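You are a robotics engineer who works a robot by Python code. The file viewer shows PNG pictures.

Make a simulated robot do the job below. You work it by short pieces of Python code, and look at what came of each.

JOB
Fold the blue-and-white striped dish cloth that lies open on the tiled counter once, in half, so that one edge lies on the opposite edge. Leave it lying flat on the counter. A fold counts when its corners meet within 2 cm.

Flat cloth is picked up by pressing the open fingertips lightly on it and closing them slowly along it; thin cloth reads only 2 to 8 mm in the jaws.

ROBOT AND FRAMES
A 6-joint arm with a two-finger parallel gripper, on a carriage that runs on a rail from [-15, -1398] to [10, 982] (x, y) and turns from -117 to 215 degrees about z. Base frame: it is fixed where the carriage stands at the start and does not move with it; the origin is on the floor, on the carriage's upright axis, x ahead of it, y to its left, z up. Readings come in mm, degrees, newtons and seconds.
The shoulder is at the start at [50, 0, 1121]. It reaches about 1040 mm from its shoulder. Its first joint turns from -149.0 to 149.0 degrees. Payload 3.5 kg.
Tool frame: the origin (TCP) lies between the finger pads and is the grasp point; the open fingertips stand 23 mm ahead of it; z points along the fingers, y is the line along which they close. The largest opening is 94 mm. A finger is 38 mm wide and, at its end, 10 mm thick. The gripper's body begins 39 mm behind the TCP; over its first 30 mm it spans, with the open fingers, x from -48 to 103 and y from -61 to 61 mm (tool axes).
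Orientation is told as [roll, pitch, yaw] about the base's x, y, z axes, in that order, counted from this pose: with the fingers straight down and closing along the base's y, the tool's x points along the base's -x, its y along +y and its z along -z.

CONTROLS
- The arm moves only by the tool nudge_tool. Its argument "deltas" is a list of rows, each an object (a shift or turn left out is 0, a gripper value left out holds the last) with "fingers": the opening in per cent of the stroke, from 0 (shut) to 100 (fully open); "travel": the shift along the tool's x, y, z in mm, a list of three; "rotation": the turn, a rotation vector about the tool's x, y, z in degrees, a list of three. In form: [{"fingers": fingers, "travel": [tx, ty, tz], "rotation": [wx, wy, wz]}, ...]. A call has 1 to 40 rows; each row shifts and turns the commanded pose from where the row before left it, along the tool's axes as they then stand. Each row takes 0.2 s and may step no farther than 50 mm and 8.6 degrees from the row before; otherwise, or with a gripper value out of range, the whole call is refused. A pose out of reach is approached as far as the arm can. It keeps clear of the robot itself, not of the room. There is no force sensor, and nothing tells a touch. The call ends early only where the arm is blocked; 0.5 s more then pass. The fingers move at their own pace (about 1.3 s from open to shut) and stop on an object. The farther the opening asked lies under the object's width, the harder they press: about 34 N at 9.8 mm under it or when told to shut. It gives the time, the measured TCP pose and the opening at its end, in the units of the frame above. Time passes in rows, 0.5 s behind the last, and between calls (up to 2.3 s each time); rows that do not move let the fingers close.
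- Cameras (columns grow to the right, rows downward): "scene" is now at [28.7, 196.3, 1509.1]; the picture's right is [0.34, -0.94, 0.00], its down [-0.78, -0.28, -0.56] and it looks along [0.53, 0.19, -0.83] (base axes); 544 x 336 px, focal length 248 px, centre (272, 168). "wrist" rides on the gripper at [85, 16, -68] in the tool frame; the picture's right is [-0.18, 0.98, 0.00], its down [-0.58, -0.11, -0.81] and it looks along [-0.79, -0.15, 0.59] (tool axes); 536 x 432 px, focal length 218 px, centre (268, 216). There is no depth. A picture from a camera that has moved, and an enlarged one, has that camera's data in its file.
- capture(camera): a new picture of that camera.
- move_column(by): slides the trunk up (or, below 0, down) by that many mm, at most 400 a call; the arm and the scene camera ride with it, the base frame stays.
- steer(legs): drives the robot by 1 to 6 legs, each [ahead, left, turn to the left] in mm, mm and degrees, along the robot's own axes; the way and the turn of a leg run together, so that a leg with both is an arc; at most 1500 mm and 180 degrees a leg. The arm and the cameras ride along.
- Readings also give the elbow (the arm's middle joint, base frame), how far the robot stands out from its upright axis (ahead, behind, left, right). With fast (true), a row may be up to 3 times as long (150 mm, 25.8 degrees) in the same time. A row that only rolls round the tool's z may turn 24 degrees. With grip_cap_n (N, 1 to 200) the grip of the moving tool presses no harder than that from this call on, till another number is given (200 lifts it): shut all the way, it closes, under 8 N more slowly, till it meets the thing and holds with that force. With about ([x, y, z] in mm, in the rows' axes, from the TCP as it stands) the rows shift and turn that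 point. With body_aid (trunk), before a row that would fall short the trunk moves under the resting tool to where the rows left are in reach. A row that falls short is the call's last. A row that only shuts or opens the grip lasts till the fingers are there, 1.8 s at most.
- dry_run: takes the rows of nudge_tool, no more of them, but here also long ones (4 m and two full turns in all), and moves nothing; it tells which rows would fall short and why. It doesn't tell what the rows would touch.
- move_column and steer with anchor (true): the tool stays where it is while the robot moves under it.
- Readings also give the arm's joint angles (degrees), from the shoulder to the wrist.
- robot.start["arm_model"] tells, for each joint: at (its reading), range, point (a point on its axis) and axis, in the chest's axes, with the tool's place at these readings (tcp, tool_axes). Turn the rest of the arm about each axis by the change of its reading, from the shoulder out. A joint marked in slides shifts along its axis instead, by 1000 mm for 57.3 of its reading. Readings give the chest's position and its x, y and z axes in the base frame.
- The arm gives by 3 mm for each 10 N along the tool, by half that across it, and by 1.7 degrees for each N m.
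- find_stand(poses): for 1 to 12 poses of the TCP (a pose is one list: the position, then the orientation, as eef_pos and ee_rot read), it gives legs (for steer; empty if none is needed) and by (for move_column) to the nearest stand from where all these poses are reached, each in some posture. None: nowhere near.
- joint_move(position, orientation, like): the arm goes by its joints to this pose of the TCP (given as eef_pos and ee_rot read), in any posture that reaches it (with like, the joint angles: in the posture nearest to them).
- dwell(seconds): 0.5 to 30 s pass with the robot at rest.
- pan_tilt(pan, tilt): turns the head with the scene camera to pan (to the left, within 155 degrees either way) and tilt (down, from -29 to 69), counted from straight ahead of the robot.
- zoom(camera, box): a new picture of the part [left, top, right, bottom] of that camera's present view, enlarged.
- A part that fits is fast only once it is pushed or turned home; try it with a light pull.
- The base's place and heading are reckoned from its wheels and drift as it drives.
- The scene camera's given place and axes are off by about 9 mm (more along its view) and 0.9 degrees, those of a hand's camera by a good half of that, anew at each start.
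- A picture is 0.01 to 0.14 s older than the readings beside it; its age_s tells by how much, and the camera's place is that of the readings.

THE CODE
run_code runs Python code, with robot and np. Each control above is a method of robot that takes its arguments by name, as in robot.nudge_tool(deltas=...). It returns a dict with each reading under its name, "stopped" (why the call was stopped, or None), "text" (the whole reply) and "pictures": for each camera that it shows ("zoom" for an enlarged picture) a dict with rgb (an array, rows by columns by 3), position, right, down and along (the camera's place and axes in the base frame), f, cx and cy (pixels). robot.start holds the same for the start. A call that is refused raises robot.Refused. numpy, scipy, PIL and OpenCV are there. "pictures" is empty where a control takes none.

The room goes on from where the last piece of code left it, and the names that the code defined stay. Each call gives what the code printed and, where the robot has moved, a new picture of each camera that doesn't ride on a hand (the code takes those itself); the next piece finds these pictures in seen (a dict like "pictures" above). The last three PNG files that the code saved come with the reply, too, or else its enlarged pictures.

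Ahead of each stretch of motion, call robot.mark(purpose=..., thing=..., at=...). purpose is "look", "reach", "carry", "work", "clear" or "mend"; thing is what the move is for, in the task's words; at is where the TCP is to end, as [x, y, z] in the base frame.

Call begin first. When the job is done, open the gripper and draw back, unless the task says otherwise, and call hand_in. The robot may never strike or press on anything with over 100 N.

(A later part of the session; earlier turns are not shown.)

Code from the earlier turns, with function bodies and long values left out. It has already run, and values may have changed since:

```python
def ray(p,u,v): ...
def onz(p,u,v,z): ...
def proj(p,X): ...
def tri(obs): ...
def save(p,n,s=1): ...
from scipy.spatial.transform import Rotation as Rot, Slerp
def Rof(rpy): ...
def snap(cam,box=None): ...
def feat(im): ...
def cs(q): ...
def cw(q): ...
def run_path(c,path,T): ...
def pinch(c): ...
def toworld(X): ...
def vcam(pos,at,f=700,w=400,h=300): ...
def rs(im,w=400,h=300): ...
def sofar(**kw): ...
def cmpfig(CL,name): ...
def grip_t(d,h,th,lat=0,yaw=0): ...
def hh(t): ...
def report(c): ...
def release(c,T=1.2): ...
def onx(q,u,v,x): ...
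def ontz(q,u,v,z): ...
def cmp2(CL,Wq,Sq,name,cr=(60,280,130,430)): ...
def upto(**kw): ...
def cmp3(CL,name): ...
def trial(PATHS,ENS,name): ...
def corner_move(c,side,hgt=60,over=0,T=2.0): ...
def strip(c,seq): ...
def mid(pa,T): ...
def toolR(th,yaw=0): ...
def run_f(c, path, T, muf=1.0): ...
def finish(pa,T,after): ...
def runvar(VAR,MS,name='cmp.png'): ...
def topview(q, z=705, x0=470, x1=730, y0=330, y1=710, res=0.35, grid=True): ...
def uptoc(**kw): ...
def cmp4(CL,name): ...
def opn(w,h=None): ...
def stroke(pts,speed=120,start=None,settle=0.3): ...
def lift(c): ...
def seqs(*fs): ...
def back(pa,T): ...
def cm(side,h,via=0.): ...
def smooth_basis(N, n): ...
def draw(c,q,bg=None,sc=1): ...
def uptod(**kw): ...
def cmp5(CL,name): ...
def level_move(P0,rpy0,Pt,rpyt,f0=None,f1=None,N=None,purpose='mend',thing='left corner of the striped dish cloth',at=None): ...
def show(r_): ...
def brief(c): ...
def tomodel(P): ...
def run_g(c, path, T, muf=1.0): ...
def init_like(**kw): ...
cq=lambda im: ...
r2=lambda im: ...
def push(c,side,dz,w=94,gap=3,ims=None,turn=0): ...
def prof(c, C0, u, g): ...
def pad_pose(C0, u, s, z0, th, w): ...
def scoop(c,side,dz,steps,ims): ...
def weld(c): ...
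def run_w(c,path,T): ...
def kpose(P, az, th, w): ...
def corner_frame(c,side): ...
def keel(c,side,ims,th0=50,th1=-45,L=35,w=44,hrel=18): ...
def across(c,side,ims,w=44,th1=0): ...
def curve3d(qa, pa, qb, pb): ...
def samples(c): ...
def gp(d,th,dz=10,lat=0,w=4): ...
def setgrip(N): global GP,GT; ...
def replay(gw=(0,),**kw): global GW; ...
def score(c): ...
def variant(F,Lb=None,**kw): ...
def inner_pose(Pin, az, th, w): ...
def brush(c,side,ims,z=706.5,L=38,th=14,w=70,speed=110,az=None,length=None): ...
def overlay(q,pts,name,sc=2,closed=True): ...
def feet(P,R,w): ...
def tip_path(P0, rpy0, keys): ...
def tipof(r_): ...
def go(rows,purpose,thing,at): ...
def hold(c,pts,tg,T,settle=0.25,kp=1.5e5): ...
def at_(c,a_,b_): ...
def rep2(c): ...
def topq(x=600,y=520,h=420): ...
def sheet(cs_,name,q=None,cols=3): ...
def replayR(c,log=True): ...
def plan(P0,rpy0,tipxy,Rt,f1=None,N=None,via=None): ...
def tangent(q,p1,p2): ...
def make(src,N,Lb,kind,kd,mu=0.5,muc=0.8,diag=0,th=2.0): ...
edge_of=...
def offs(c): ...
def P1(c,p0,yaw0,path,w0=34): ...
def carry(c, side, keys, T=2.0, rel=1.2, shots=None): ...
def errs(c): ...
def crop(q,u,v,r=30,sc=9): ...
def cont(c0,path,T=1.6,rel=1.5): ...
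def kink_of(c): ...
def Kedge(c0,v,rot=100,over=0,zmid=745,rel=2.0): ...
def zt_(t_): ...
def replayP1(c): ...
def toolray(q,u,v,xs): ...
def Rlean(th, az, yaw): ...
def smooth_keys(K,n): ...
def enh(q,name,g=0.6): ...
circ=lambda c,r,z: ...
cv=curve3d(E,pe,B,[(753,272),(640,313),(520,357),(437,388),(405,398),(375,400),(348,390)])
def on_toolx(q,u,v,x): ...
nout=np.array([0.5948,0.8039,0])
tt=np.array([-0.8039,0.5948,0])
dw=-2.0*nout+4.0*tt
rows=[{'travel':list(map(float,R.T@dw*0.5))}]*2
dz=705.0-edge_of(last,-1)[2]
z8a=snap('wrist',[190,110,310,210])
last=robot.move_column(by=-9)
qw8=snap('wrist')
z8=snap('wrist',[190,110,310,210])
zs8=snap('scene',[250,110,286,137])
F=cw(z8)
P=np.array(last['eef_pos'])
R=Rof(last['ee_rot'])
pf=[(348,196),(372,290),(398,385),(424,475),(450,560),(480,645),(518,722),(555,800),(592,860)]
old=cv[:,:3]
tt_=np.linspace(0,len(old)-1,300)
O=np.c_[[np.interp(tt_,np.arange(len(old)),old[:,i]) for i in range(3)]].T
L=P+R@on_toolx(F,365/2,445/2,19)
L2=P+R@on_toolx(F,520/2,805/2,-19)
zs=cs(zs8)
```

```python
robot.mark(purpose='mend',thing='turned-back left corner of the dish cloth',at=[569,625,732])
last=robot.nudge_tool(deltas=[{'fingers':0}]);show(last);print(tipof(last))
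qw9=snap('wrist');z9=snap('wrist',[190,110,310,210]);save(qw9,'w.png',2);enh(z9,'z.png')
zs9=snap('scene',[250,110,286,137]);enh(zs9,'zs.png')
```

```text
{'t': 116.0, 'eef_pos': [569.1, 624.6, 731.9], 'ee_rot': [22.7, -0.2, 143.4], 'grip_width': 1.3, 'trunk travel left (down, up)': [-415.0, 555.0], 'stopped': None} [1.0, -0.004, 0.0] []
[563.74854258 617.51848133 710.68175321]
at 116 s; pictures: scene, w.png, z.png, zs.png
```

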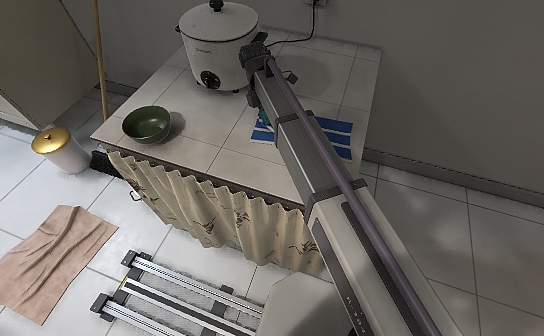

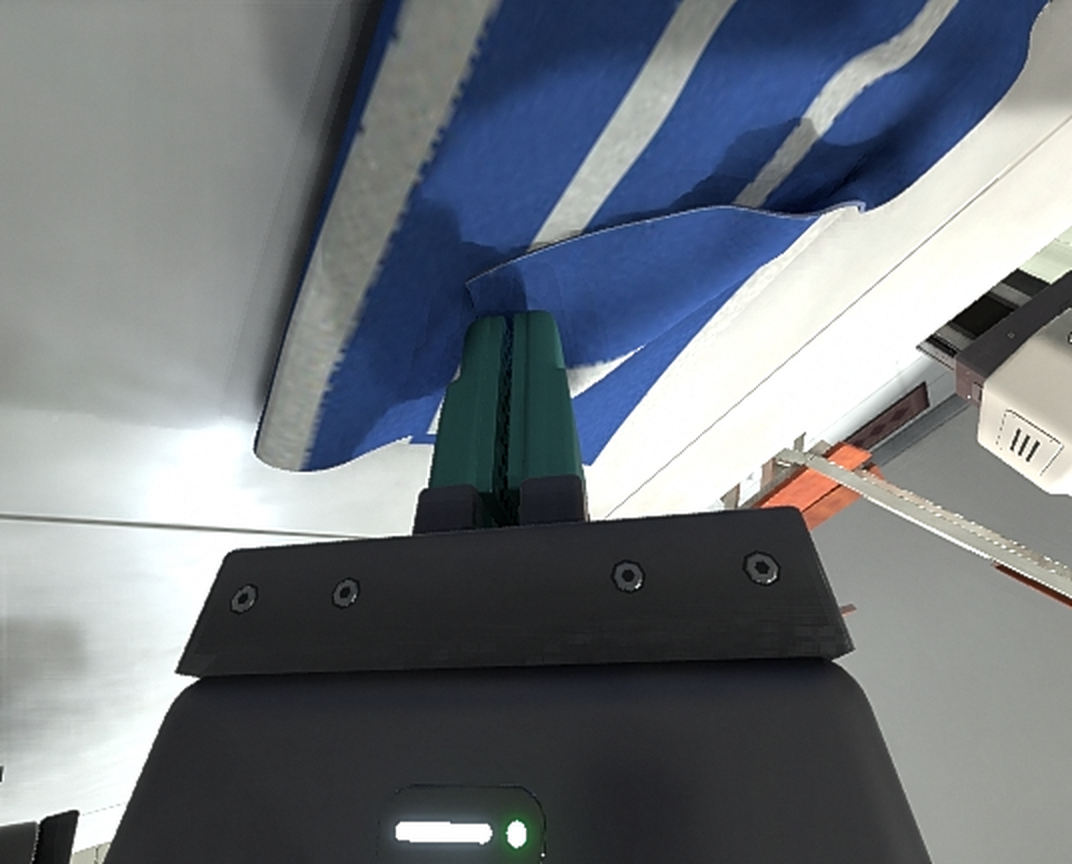

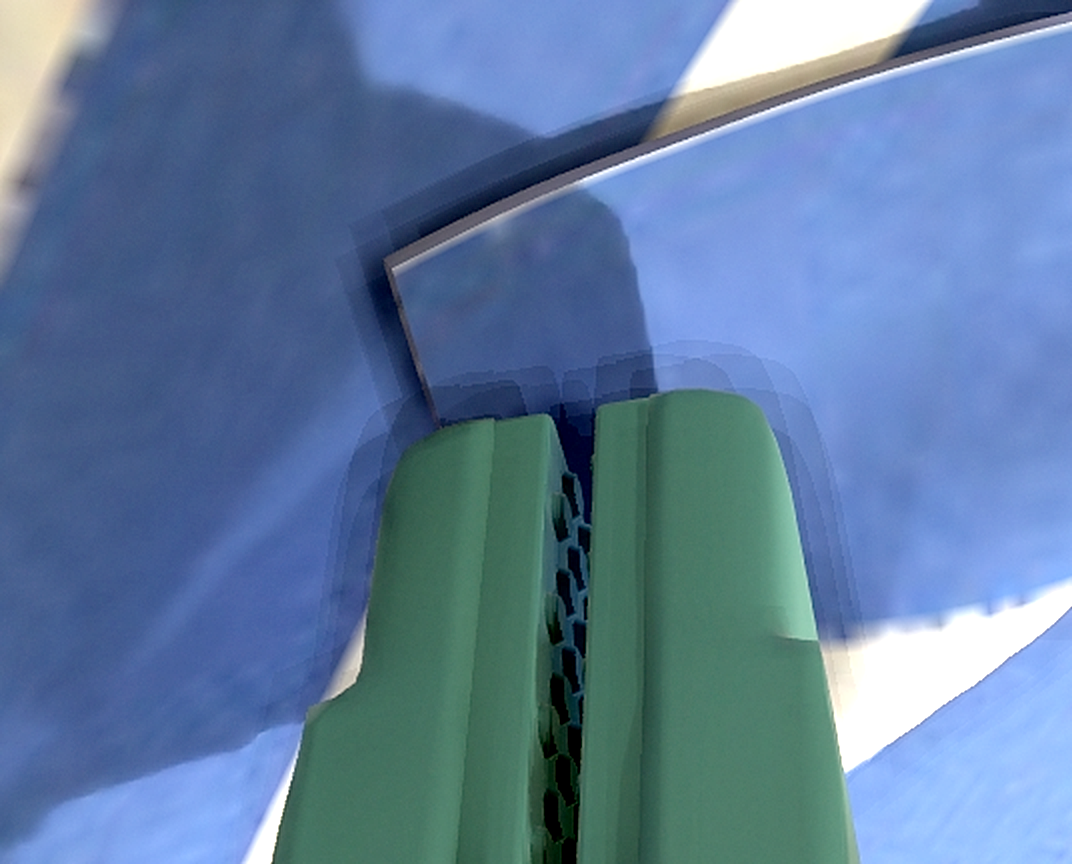

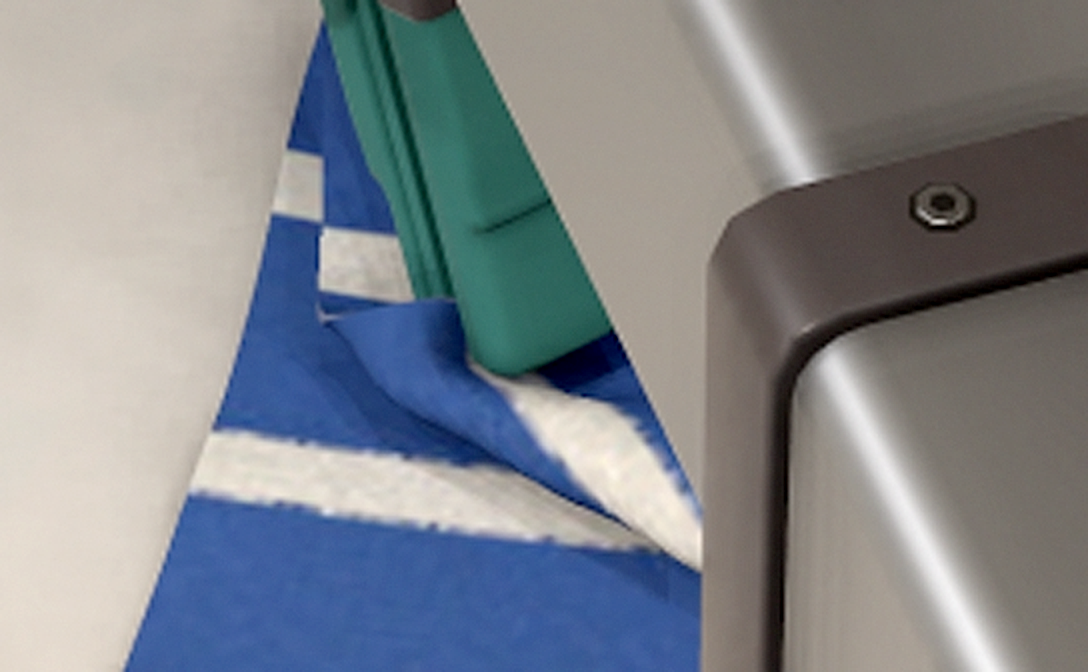

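```python
robot.mark(purpose='mend',thing='turned-back left corner of the dish cloth',at=[509,659,735])
last=robot.move_column(by=24);show(last);print(tipof(last))
qw10=snap('wrist');save(qw10,'w.png',2)
zs10=snap('scene',[245,108,305,153]);save(zs10,'zs.png',2)
```

```text
{'t': 117.0, 'eef_pos': [570.5, 622.8, 755.4], 'ee_rot': [22.6, -0.2, 143.4], 'grip_width': 1.3, 'trunk travel left (down, up)': [-439.0, 531.0], 'stopped': None} [1.0, -0.004, 0.0] []
[565.17058733 615.74825512 734.16629437]
at 117 s; pictures: scene, w.png, zs.png
```

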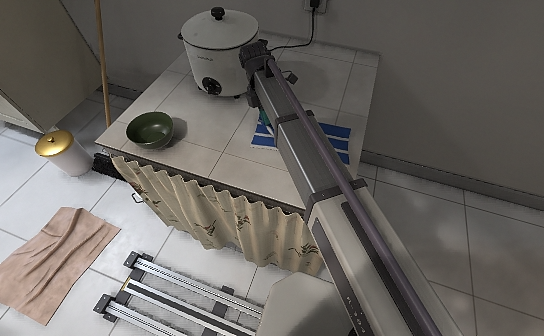

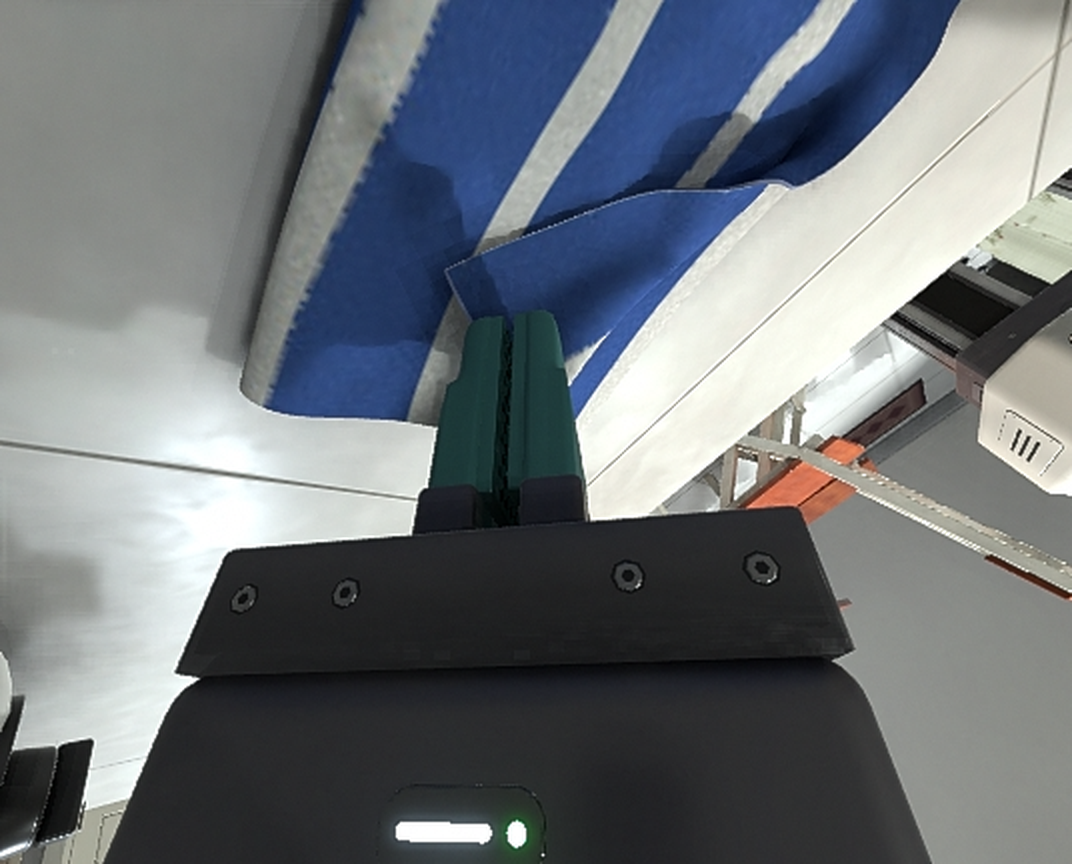

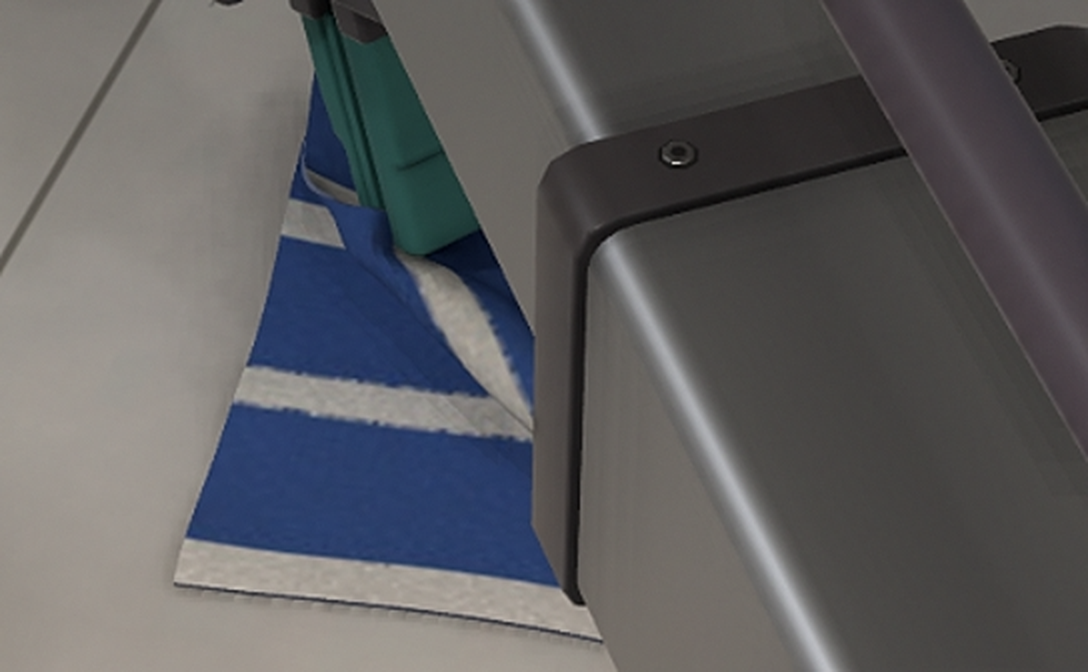

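```python
P=np.array(last['eef_pos']);R=Rof(last['ee_rot']);G0=P+R@[-14,0,23];print(G0)
K=smooth_keys([[G0[0],G0[1],22.6,233.4,143.4],[543,637,26,245,110],[533,646,31,256,76],[528,650,32,267,42],[526,651,30,278,8]],24)
keys=[]
for k in K:
    Rk=Rlean(k[2],k[3],k[4]);T=np.array([k[0],k[1],0])+14*Rk[:,0];keys.append((T[0],T[1],Rk,None))
rowsU,wayU=tip_path(P,last['ee_rot'],keys)
print([ (round(float(np.linalg.norm(r['travel'])),1),round(float(np.linalg.norm(r['rotation'])),1)) for r in rowsU])
for Pk,Rk,f in wayU[::3]: print((Pk+Rk@[-14,0,23]).round(1),(Pk-172*Rk[:,2]).round(0))
print(robot.dry_run(deltas=rowsU)['text'])
```

```text
[553.93121115 624.09535252 734.21516349]
[(2.3, 3.8), (2.5, 4.3), (2.9, 4.8), (3.2, 5.2), (3.5, 5.6), (3.8, 6.0), (4.0, 6.3), (4.5, 6.6), (4.9, 6.9), (5.0, 7.1), (4.8, 7.2), (4.3, 7.2), (3.8, 7.2), (3.7, 7.2), (3.4, 7.1), (3.1, 6.9), (2.6, 6.7), (2.3, 6.5), (2.0, 6.2), (1.8, 5.8), (1.6, 5.4), (1.3, 5.0), (1.1, 4.5), (0.9, 3.9)]
[552.7 625.7 734.1] [607. 679. 914.]
[548.1 631.3 734. ] [597. 689. 914.]
[542.7 637.3 734.7] [584. 703. 914.]
[536.5 643.1 737.8] [567. 722. 914.]
[531.7 647.1 740.4] [548. 735. 914.]
[528.7 649.5 742.7] [529. 743. 914.]
[527.1 650.5 744.6] [514. 747. 914.]
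[526.2 650.9 745.3] [503. 747. 914.]
would fall short: row 13, 14, 15, 16, 17, 18, 19, 20, 21, 22, 23, 24 (row 13: the arm would meet the robot's body; short by 5.0 mm and 7.0 degrees; another posture of the arm reaches the last pose; with body_aid the robot looks for a place from which the rows are in reach)
at 117 s; pictures: scene
```

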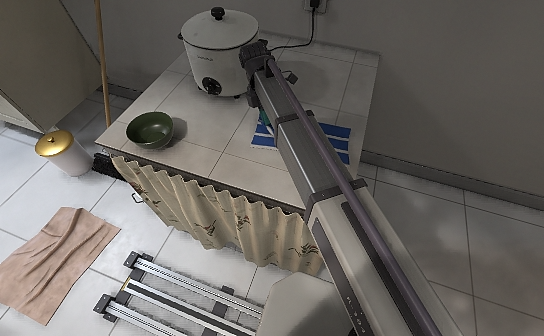

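```python
def mk(Ks,n=24):
    K=smooth_keys(Ks,n);keys=[]
    for k in K:
        Rk=Rlean(k[2],k[3],k[4]);T=np.array([k[0],k[1],0])+14*Rk[:,0];keys.append((T[0],T[1],Rk,None))
    return tip_path(P,last['ee_rot'],keys)
for ths,azs in [((25,27,27,28),(245,260,274,282)),((24,25,26,28),(245,260,274,282)),((24,24,24,26),(245,258,272,280)),((23,22,22,25),(245,258,272,280)),((25,28,30,30),(250,272,285,285))]:
    Ks=[[G0[0],G0[1],22.6,233.4,143.4],[543,637,ths[0],azs[0],110],[533,646,ths[1],azs[1],76],[528,650,ths[2],azs[2],42],[526,651,ths[3],azs[3],8]]
    r_,w_=mk(Ks);print(ths,azs,robot.dry_run(deltas=r_)['text'][:130])
```

```text
(25, 27, 27, 28) (245, 260, 274, 282) would fall short: row 13, 14, 15, 16, 17, 18, 19, 20, 21, 22, 23, 24 (row 13: the arm would meet the robot's body; short by 2.0 mm
(24, 25, 26, 28) (245, 260, 274, 282) would fall short: row 13, 14, 15, 16, 17, 18, 19, 20, 21, 22, 23, 24 (row 13: the arm would meet the robot's body; short by 2.0 mm
(24, 24, 24, 26) (245, 258, 272, 280) would fall short: row 13, 14, 15, 16, 17, 18, 19, 20, 21, 22, 23, 24 (row 13: the arm would meet the robot's body; short by 2.0 mm
(23, 22, 22, 25) (245, 258, 272, 280) would fall short: row 13, 14, 15, 16, 17, 18, 19, 20, 21, 22, 23, 24 (row 13: the arm would meet the robot's body; short by 2.0 mm
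(25, 28, 30, 30) (250, 272, 285, 285) would fall short: row 14, 15, 16, 17, 18, 19, 20, 21, 22, 23, 24 (row 14: the arm would meet the robot's body; short by 3.0 mm and
at 117 s; pictures: scene
```

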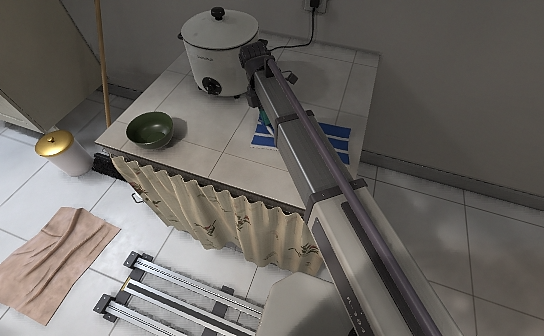

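```python
def ok_pose(th,az,yaw,G=(530,648)):
    # path: first go upright at present yaw, turn, then lean
    ks=[]
    for s in np.linspace(0,1,3)[1:]: ks.append((G0[0],G0[1],Rlean(22.6*(1-s),233.4,143.4),None))
    for s in np.linspace(0,1,7)[1:]: ks.append((G0[0]+(G[0]-G0[0])*s,G0[1]+(G[1]-G0[1])*s,Rlean(0,0,143.4+(yaw-143.4)*s),None))
    for s in np.linspace(0,1,4)[1:]: ks.append((G[0],G[1],Rlean(th*s,az,yaw),None))
    r_,w_=tip_path(P,last['ee_rot'],ks);return robot.dry_run(deltas=r_)['text'].startswith('every')
for yaw in (80,65,50,35,20,8):
    out=[]
    for az in (255,270,285,300,315):
        m=0
        for th in (10,15,20,25,30,35):
            if ok_pose(th,az,yaw): m=th
            else: break
        out.append((az,m))
    print(yaw,out)
```

```text
80 [(255, 30), (270, 35), (285, 35), (300, 35), (315, 35)]
65 [(255, 20), (270, 25), (285, 30), (300, 35), (315, 35)]
50 [(255, 20), (270, 25), (285, 30), (300, 35), (315, 35)]
35 [(255, 25), (270, 30), (285, 35), (300, 35), (315, 35)]
20 [(255, 30), (270, 35), (285, 35), (300, 35), (315, 35)]
8 [(255, 30), (270, 35), (285, 35), (300, 35), (315, 35)]
at 117 s; pictures: scene
```

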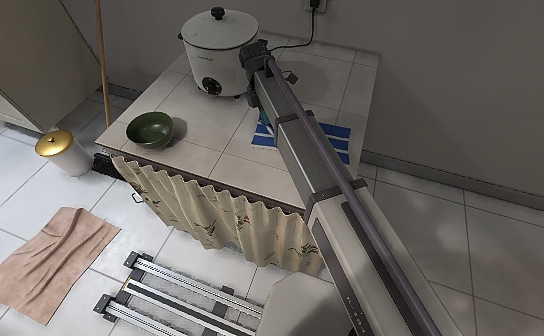

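```python
Ks=[[G0[0],G0[1],22.6,233.4,143.4],[543,637,25,255,110],[533,646,28,285,76],[528,650,28,291,42],[526,651,30,280,8]]
rowsU,wayU=mk(Ks);print(robot.dry_run(deltas=rowsU)['text'][:200])
mx=max(float(np.linalg.norm(r['rotation'])) for r in rowsU);print(mx)
if mx<8.55:
    r_=go(rowsU[:13],'mend','turned-back left corner of the dish cloth',wayU[-1][0])
    if r_ is not None:
        last=r_
        qw11=snap('wrist');save(qw11,'w.png',2)
        zs11=snap('scene',[240,102,370,182]);save(zs11,'zs.png',2)
```

```text
every row is in reach
8.101738223081009
{'t': 120.1, 'eef_pos': [520.5, 647.8, 763.9], 'ee_rot': [-18.2, 22.1, 65.7], 'grip_width': 1.3, 'trunk travel left (down, up)': [-439.0, 531.0], 'stopped': None} [1.0, -0.004, -0.0001] []
tips [523.7 637.4 743.7]
at 120 s; pictures: scene, w.png, zs.png
```

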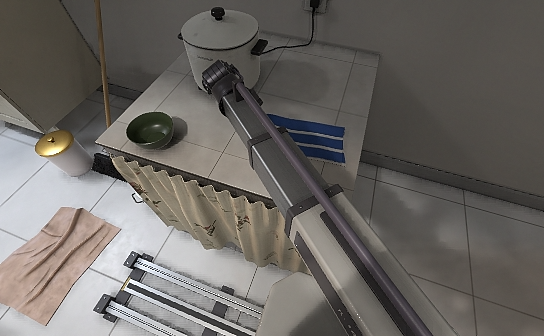

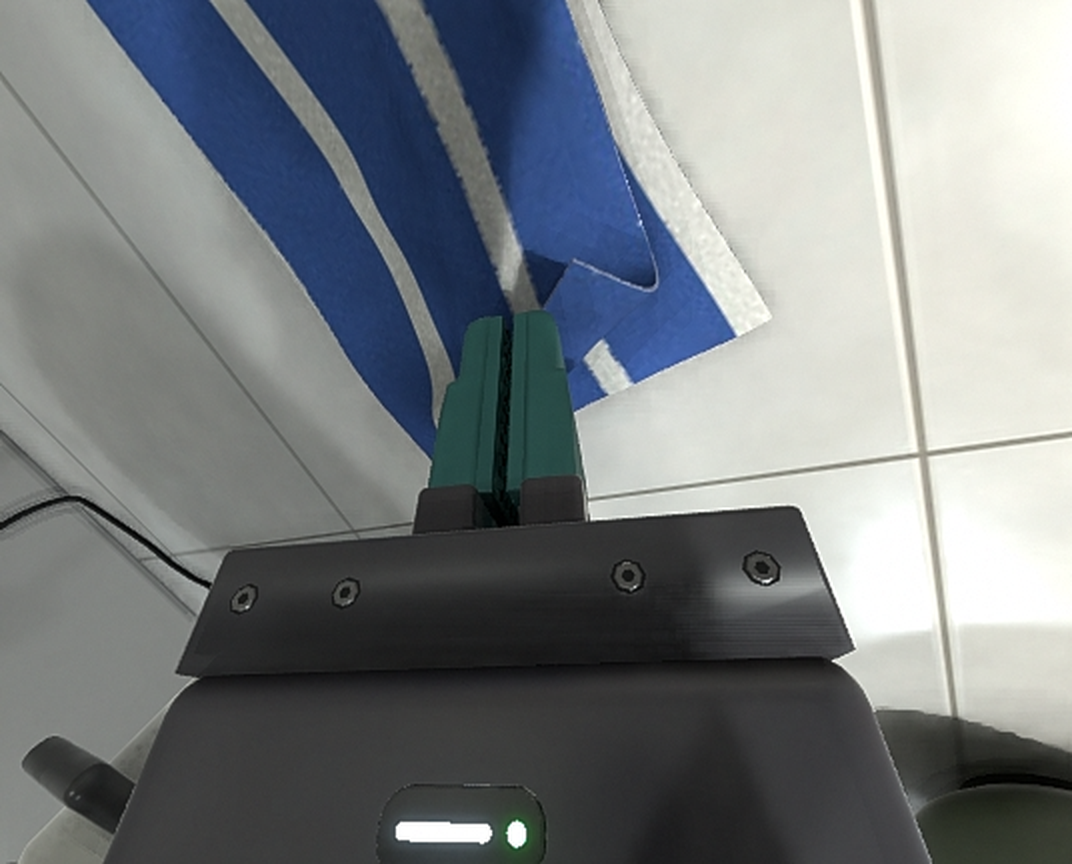

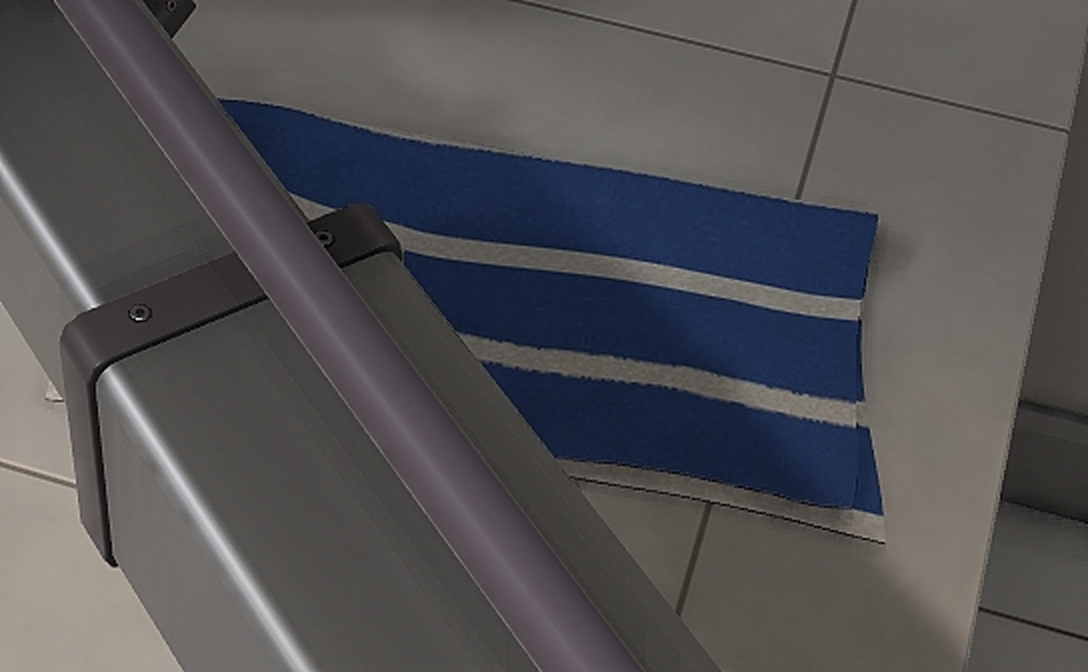

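```python
W=cw(qw11);S=cs(zs11)
for nm,(u,v,z) in {'NL':(772,318,701),'side12':(737,336,701),'side50':(636,381,701),'side62':(608,395,701),'side':(576,411,701),'near1':(680,160,701),'near2':(600,0,701)}.items(): print(nm,onz(W,u/2,v/2,z).round(1))
for nm,(u,v,z) in {'NL':(44,398,701),'NR':(885,544,701),'FR':(851,508,704),'foldR':(878,215,708)}.items(): print(nm,onz(S,u/2,v/2,z).round(1))
z11=snap('wrist',[240,90,400,220]);enh(z11,'z.png')
P=np.array(last['eef_pos']);R=Rof(last['ee_rot']);print('G',P+R@[-14,0,23])
```

```text
NL [461.2 659.8 701. ]
side12 [471.9 662.1 701. ]
side50 [508.2 667.6 701. ]
side62 [520.5 670.  701. ]
side [535.9 673.1 701. ]
near1 [473.2 607.5 701. ]
near2 [480.3 565.6 701. ]
NL [460.4 660.8 701. ]
NR [496.6 359.7 701. ]
FR [505.7 373.8 704. ]
foldR [644.5 388.8 708. ]
G [529.00241394 649.17400988 738.38880532]
at 120 s; pictures: z.png
```

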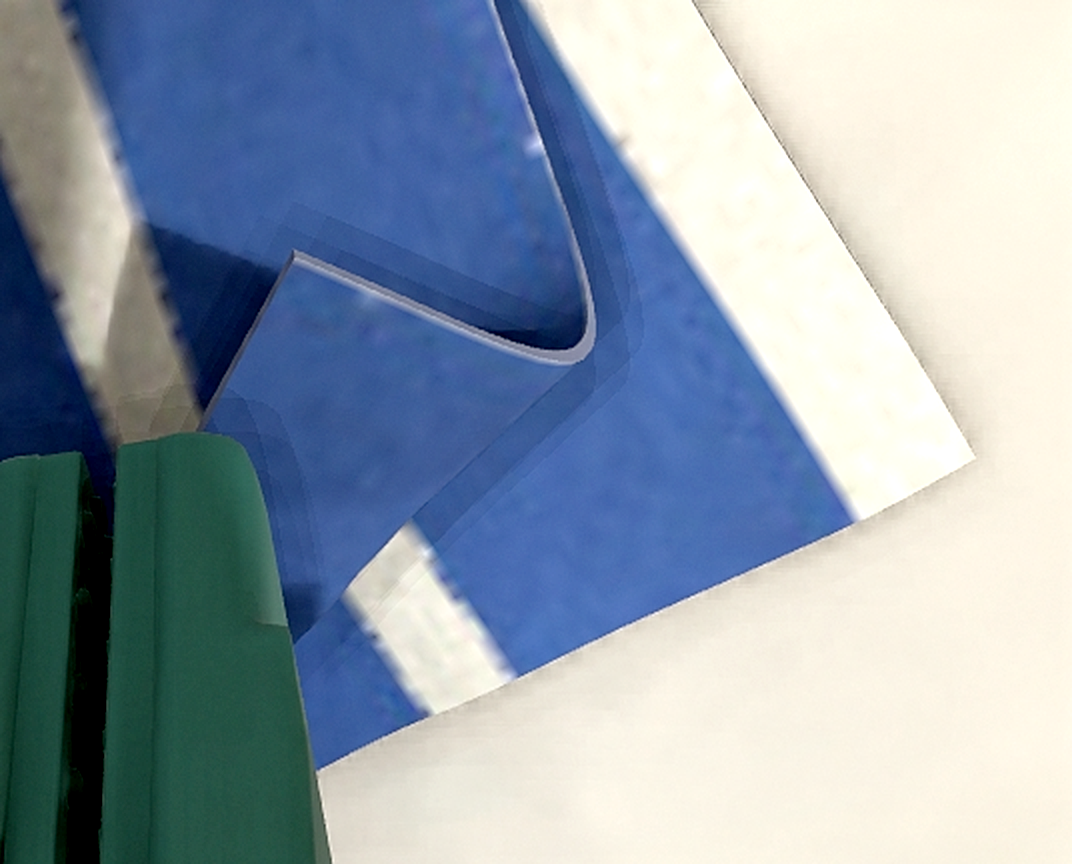

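```python
P=np.array(last['eef_pos']);R=Rof(last['ee_rot']);G0=P+R@[-14,0,23]
z_=R[:,2];th0=np.degrees(np.arccos(-z_[2]));az0=np.degrees(np.arctan2(z_[1],z_[0]))%360
Rb=Rlean(th0,az0,0);yaw0=None
ys=np.linspace(30,100,701);yaw0=ys[np.argmin([Rot.from_matrix(Rlean(th0,az0,y).T@R).magnitude() for y in ys])];print(th0,az0,yaw0)
Ks=[[G0[0],G0[1],th0,az0,yaw0],[528,649.5,26.5,290,42],[527,650,25,281,10]]
rowsV,wayV=mk(Ks,11)
print([ (round(float(np.linalg.norm(r['travel'])),1),round(float(np.linalg.norm(r['rotation'])),1)) for r in rowsV])
for Pk,Rk,f in wayV[::2]: print((Pk+Rk@[-14,0,23]).round(1),(Pk-172*Rk[:,2]).round(0))
r_=go(rowsV,'mend','turned-back left corner of the dish cloth',wayV[-1][0])
if r_ is not None:
    last=r_
    qw12=snap('wrist');save(qw12,'w.png',2)
    zs12=snap('scene',[240,102,370,182]);save(zs12,'zs.png',2)
```

```text
28.336361784139154 286.85028655649546 69.30000000000001
[(1.1, 3.4), (1.3, 4.3), (1.4, 5.1), (1.5, 5.7), (1.6, 6.1), (1.6, 6.4), (1.6, 6.5), (1.5, 6.3), (1.5, 5.9), (1.3, 5.2), (1.1, 4.3)]
[528.9 649.2 738.3] [495. 725. 915.]
[528.5 649.3 738.3] [491. 723. 915.]
[528.1 649.5 738.4] [488. 722. 915.]
[527.7 649.6 738.6] [488. 723. 915.]
[527.3 649.8 738.6] [492. 726. 915.]
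[527.  650.  738.7] [497. 728. 915.]
{'t': 122.9, 'eef_pos': [512.7, 654.9, 758.9], 'ee_rot': [-24.7, -0.7, 10.0], 'grip_width': 1.3, 'trunk travel left (down, up)': [-439.0, 531.0], 'stopped': None} [1.0, -0.004, 0.0] []
tips [514.6 645.5 738. ]
at 123 s; pictures: scene, w.png, zs.png
```

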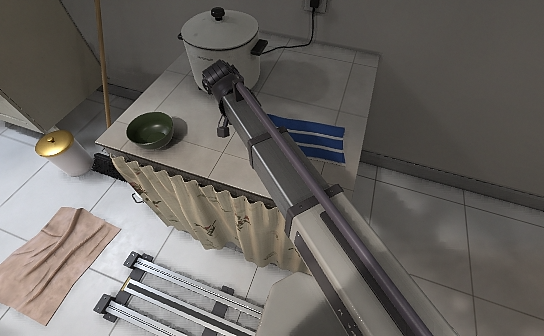

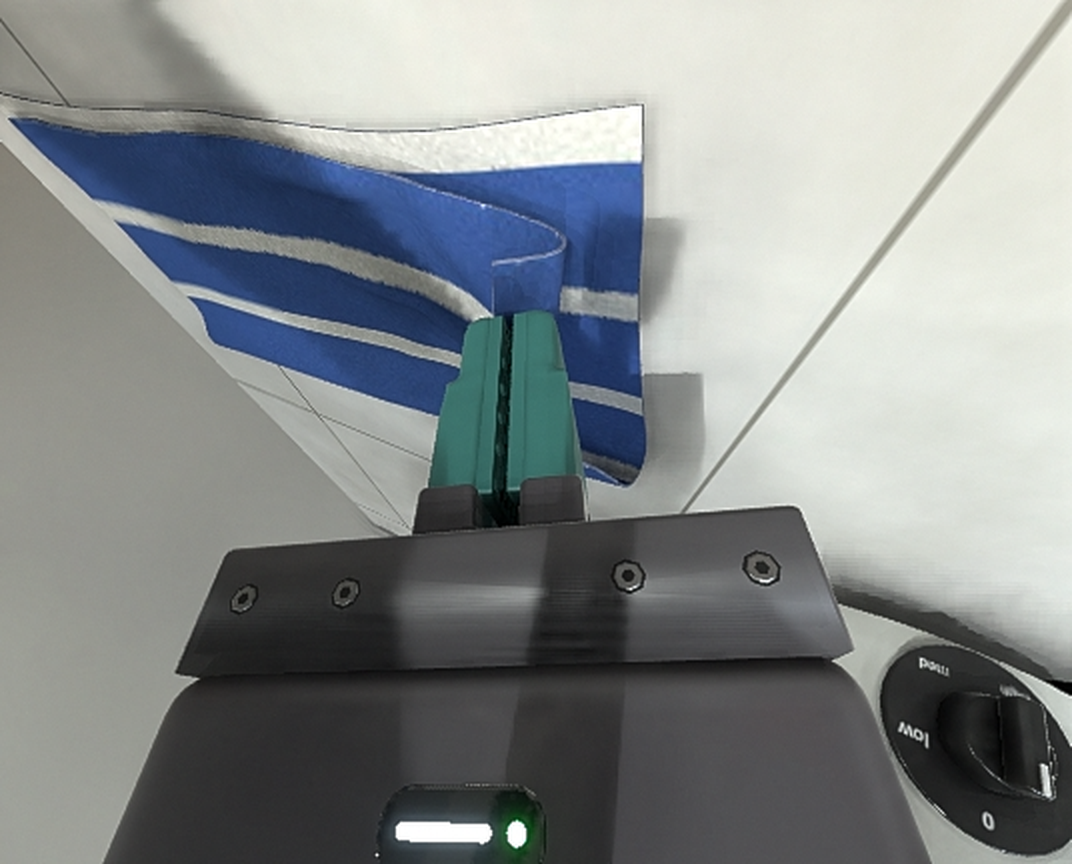

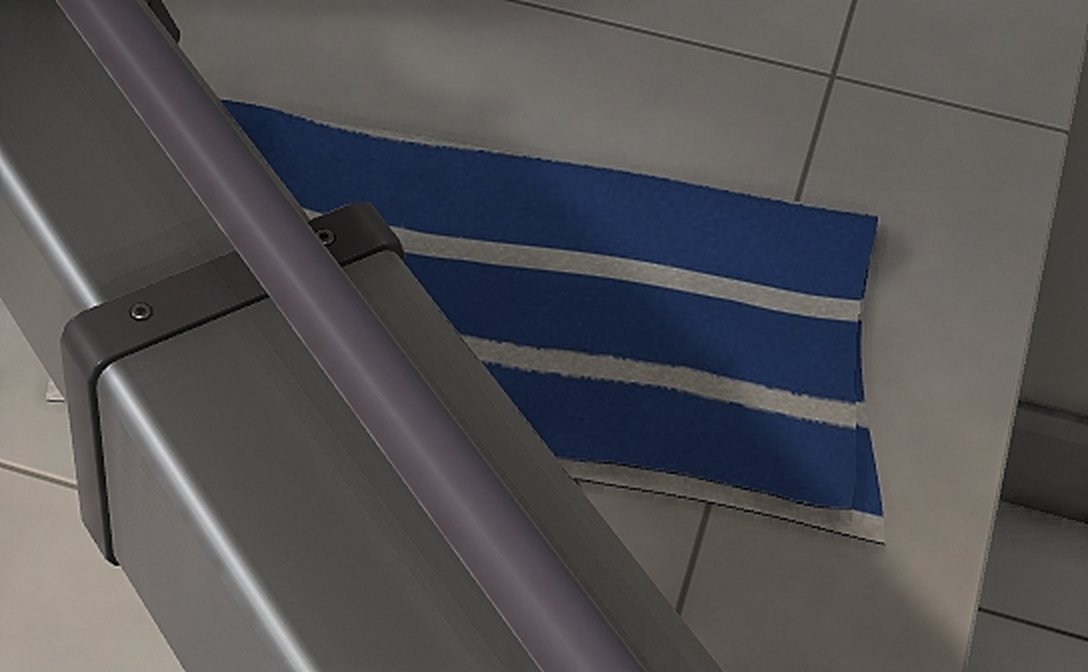

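```python
W=cw(qw12);P=np.array(last['eef_pos']);R=Rof(last['ee_rot']);G=P+R@[-14,0,21];print('G',G)
o,d=ray(W,493/2,263/2)
for s in np.arange(85,140,4):
    X=o+s*d;print(s,X.round(1),(R.T@(X-P)).round(1),round(np.linalg.norm(X-G),1))
o,d=ray(W,565/2,245/2)
for s in np.arange(95,140,6):
    X=o+s*d;print('apex',s,X.round(1),(R.T@(X-P)).round(1),round(np.linalg.norm(X-G),1))
for nm,(u,v,z) in {'NL':(644,104,701),'s12':(642,163,701),'s50':(638,293,701),'s62':(638,321,701),'s100':(642,399,701)}.items(): print(nm,onz(W,u/2,v/2,z).round(1))
z12=snap('wrist',[200,60,340,175]);enh(z12,'z.png')
```

```text
G [528.23962164 648.72947428 739.99379013]
85 [466.5 649.4 752.2] [46.5  4.9  4.5] 62.9
89 [468.9 647.7 749.5] [44.5  4.2  7.9] 60.1
93 [471.3 646.  746.7] [42.4  3.5 11.2] 57.4
97 [473.7 644.4 744. ] [40.4  2.7 14.6] 54.8
101 [476.1 642.7 741.3] [38.3  2.  17.9] 52.5
105 [478.6 641.  738.6] [36.3  1.3 21.3] 50.3
109 [481.  639.4 735.9] [34.2  0.5 24.6] 48.4
113 [483.4 637.7 733.2] [32.2 -0.2 28. ] 46.7
117 [485.8 636.  730.4] [30.1 -0.9 31.3] 45.3
121 [488.2 634.3 727.7] [28.1 -1.6 34.7] 44.3
125 [490.6 632.7 725. ] [26.  -2.4 38.1] 43.6
129 [493.  631.  722.3] [24.  -3.1 41.4] 43.2
133 [495.4 629.3 719.6] [21.9 -3.8 44.8] 43.2
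137 [497.8 627.6 716.8] [19.9 -4.6 48.1] 43.6
apex 95 [470.3 657.6 737.5] [41.6 17.9 14.8] 58.7
apex 101 [473.8 655.9 732.9] [38.5 17.7 20. ] 55.4
apex 107 [477.2 654.2 728.3] [35.4 17.5 25.1] 52.6
apex 113 [480.7 652.5 723.7] [32.4 17.4 30.3] 50.4
apex 119 [484.2 650.7 719.2] [29.3 17.2 35.4] 48.8
apex 125 [487.7 649.  714.6] [26.2 17.1 40.6] 47.9
apex 131 [491.1 647.3 710. ] [23.2 16.9 45.7] 47.7
apex 137 [494.6 645.6 705.4] [20.1 16.7 50.9] 48.3
NL [459.1 660.8 701. ]
s12 [470.9 662.6 701. ]
s50 [508.  668.4 701. ]
s62 [518.9 670.5 701. ]
s100 [557.8 679.3 701. ]
at 123 s; pictures: z.png
```

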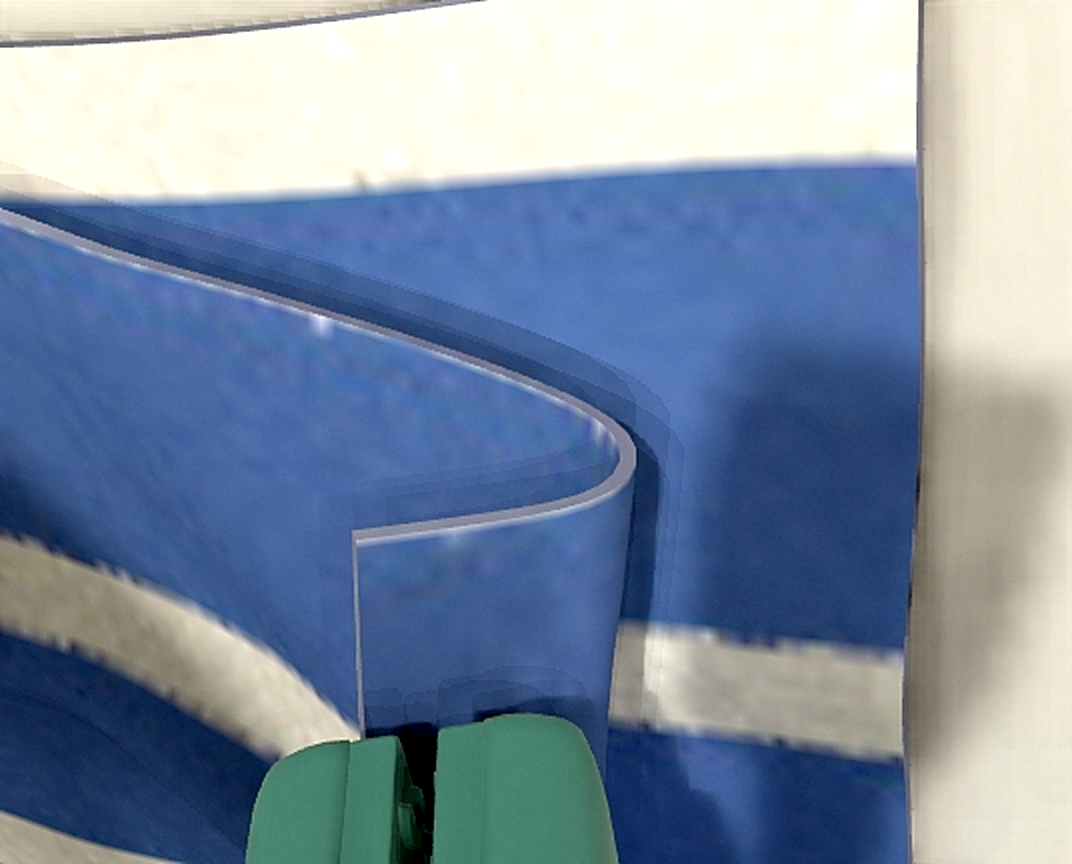

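```python
robot.mark(purpose='mend',thing='turned-back left corner of the dish cloth',at=[501,668,736])
last=robot.move_column(by=-22);show(last);print(tipof(last))
qw13=snap('wrist');save(qw13,'w.png',2)
z13=snap('wrist',[200,70,360,200]);enh(z13,'z.png')
```

```text
{'t': 123.7, 'eef_pos': [511.4, 654.2, 737.1], 'ee_rot': [-24.8, -0.5, 10.5], 'grip_width': 1.3, 'trunk travel left (down, up)': [-417.0, 553.0], 'stopped': None} [1.0, -0.004, 0.0] []
[513.33724797 644.74735204 716.221913  ]
at 124 s; pictures: scene, w.png, z.png
```

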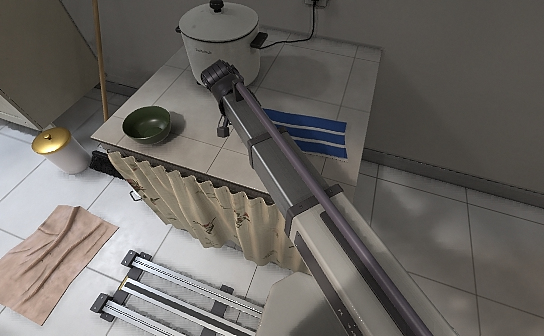

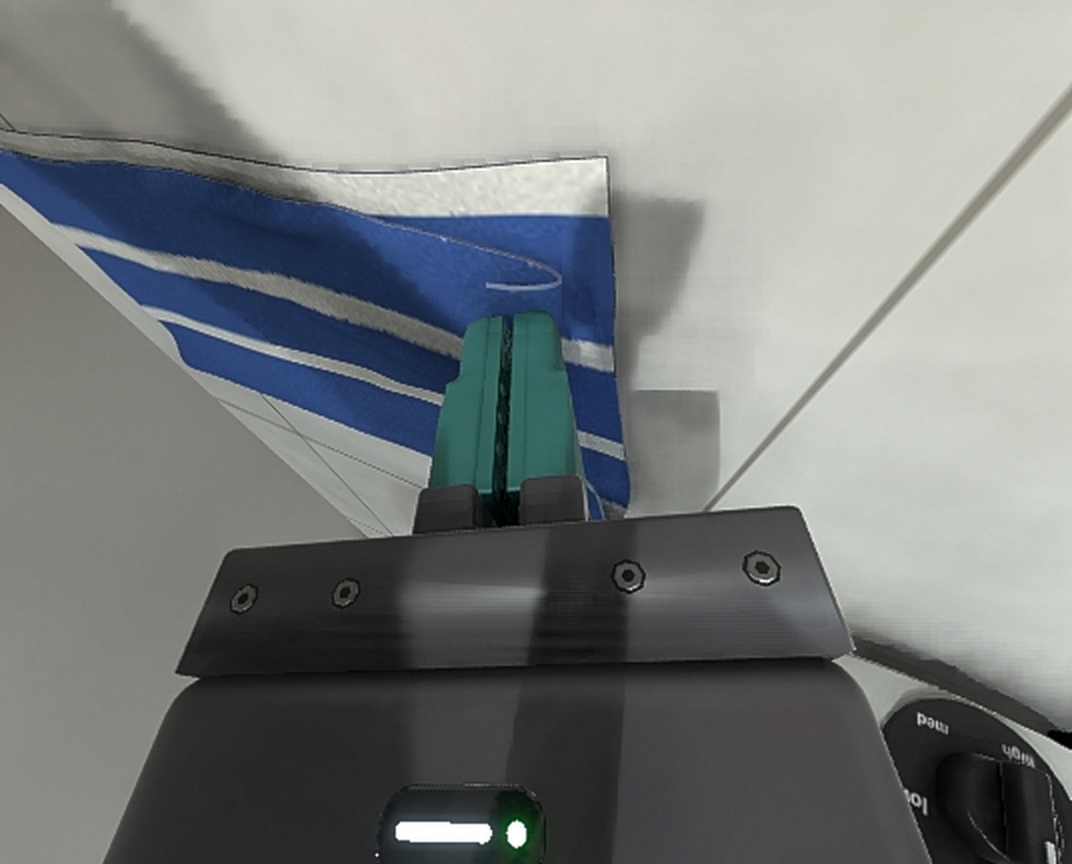

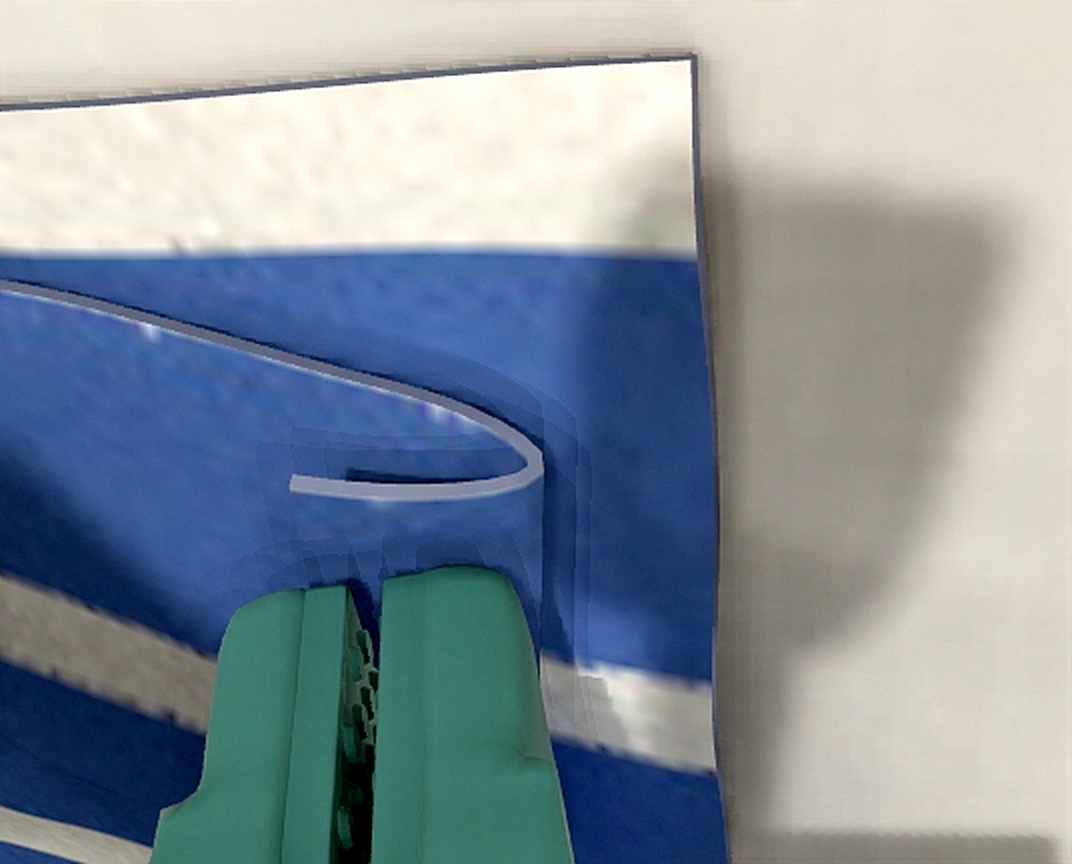

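```python
P=np.array(last['eef_pos']);R=Rof(last['ee_rot']);G0=P+R@[-14,0,23];print(G0)
print('NL',onz(cw(qw13),607/2,157/2,701))
Ks=[[G0[0],G0[1],24.8,279.5,10.5],[518,659,25,272,2]]
rowsV,wayV=mk(Ks,6)
r_=go(rowsV,'mend','turned-back left corner of the dish cloth',wayV[-1][0])
if r_ is not None:
    last=r_
    qw14=snap('wrist');save(qw14,'w.png',2)
    z14=snap('wrist',[180,70,340,200]);enh(z14,'z.png')
```

```text
[527.10229252 647.29855225 716.34408449]
NL [460.51417468 659.29484999 701.        ]
{'t': 125.2, 'eef_pos': [504.6, 669.8, 736.4], 'ee_rot': [-25.0, 0.3, 1.7], 'grip_width': 1.3, 'trunk travel left (down, up)': [-417.0, 553.0], 'stopped': None} [1.0, -0.004, 0.0] []
tips [504.8 660.1 715.6]
at 125 s; pictures: scene, w.png, z.png
```

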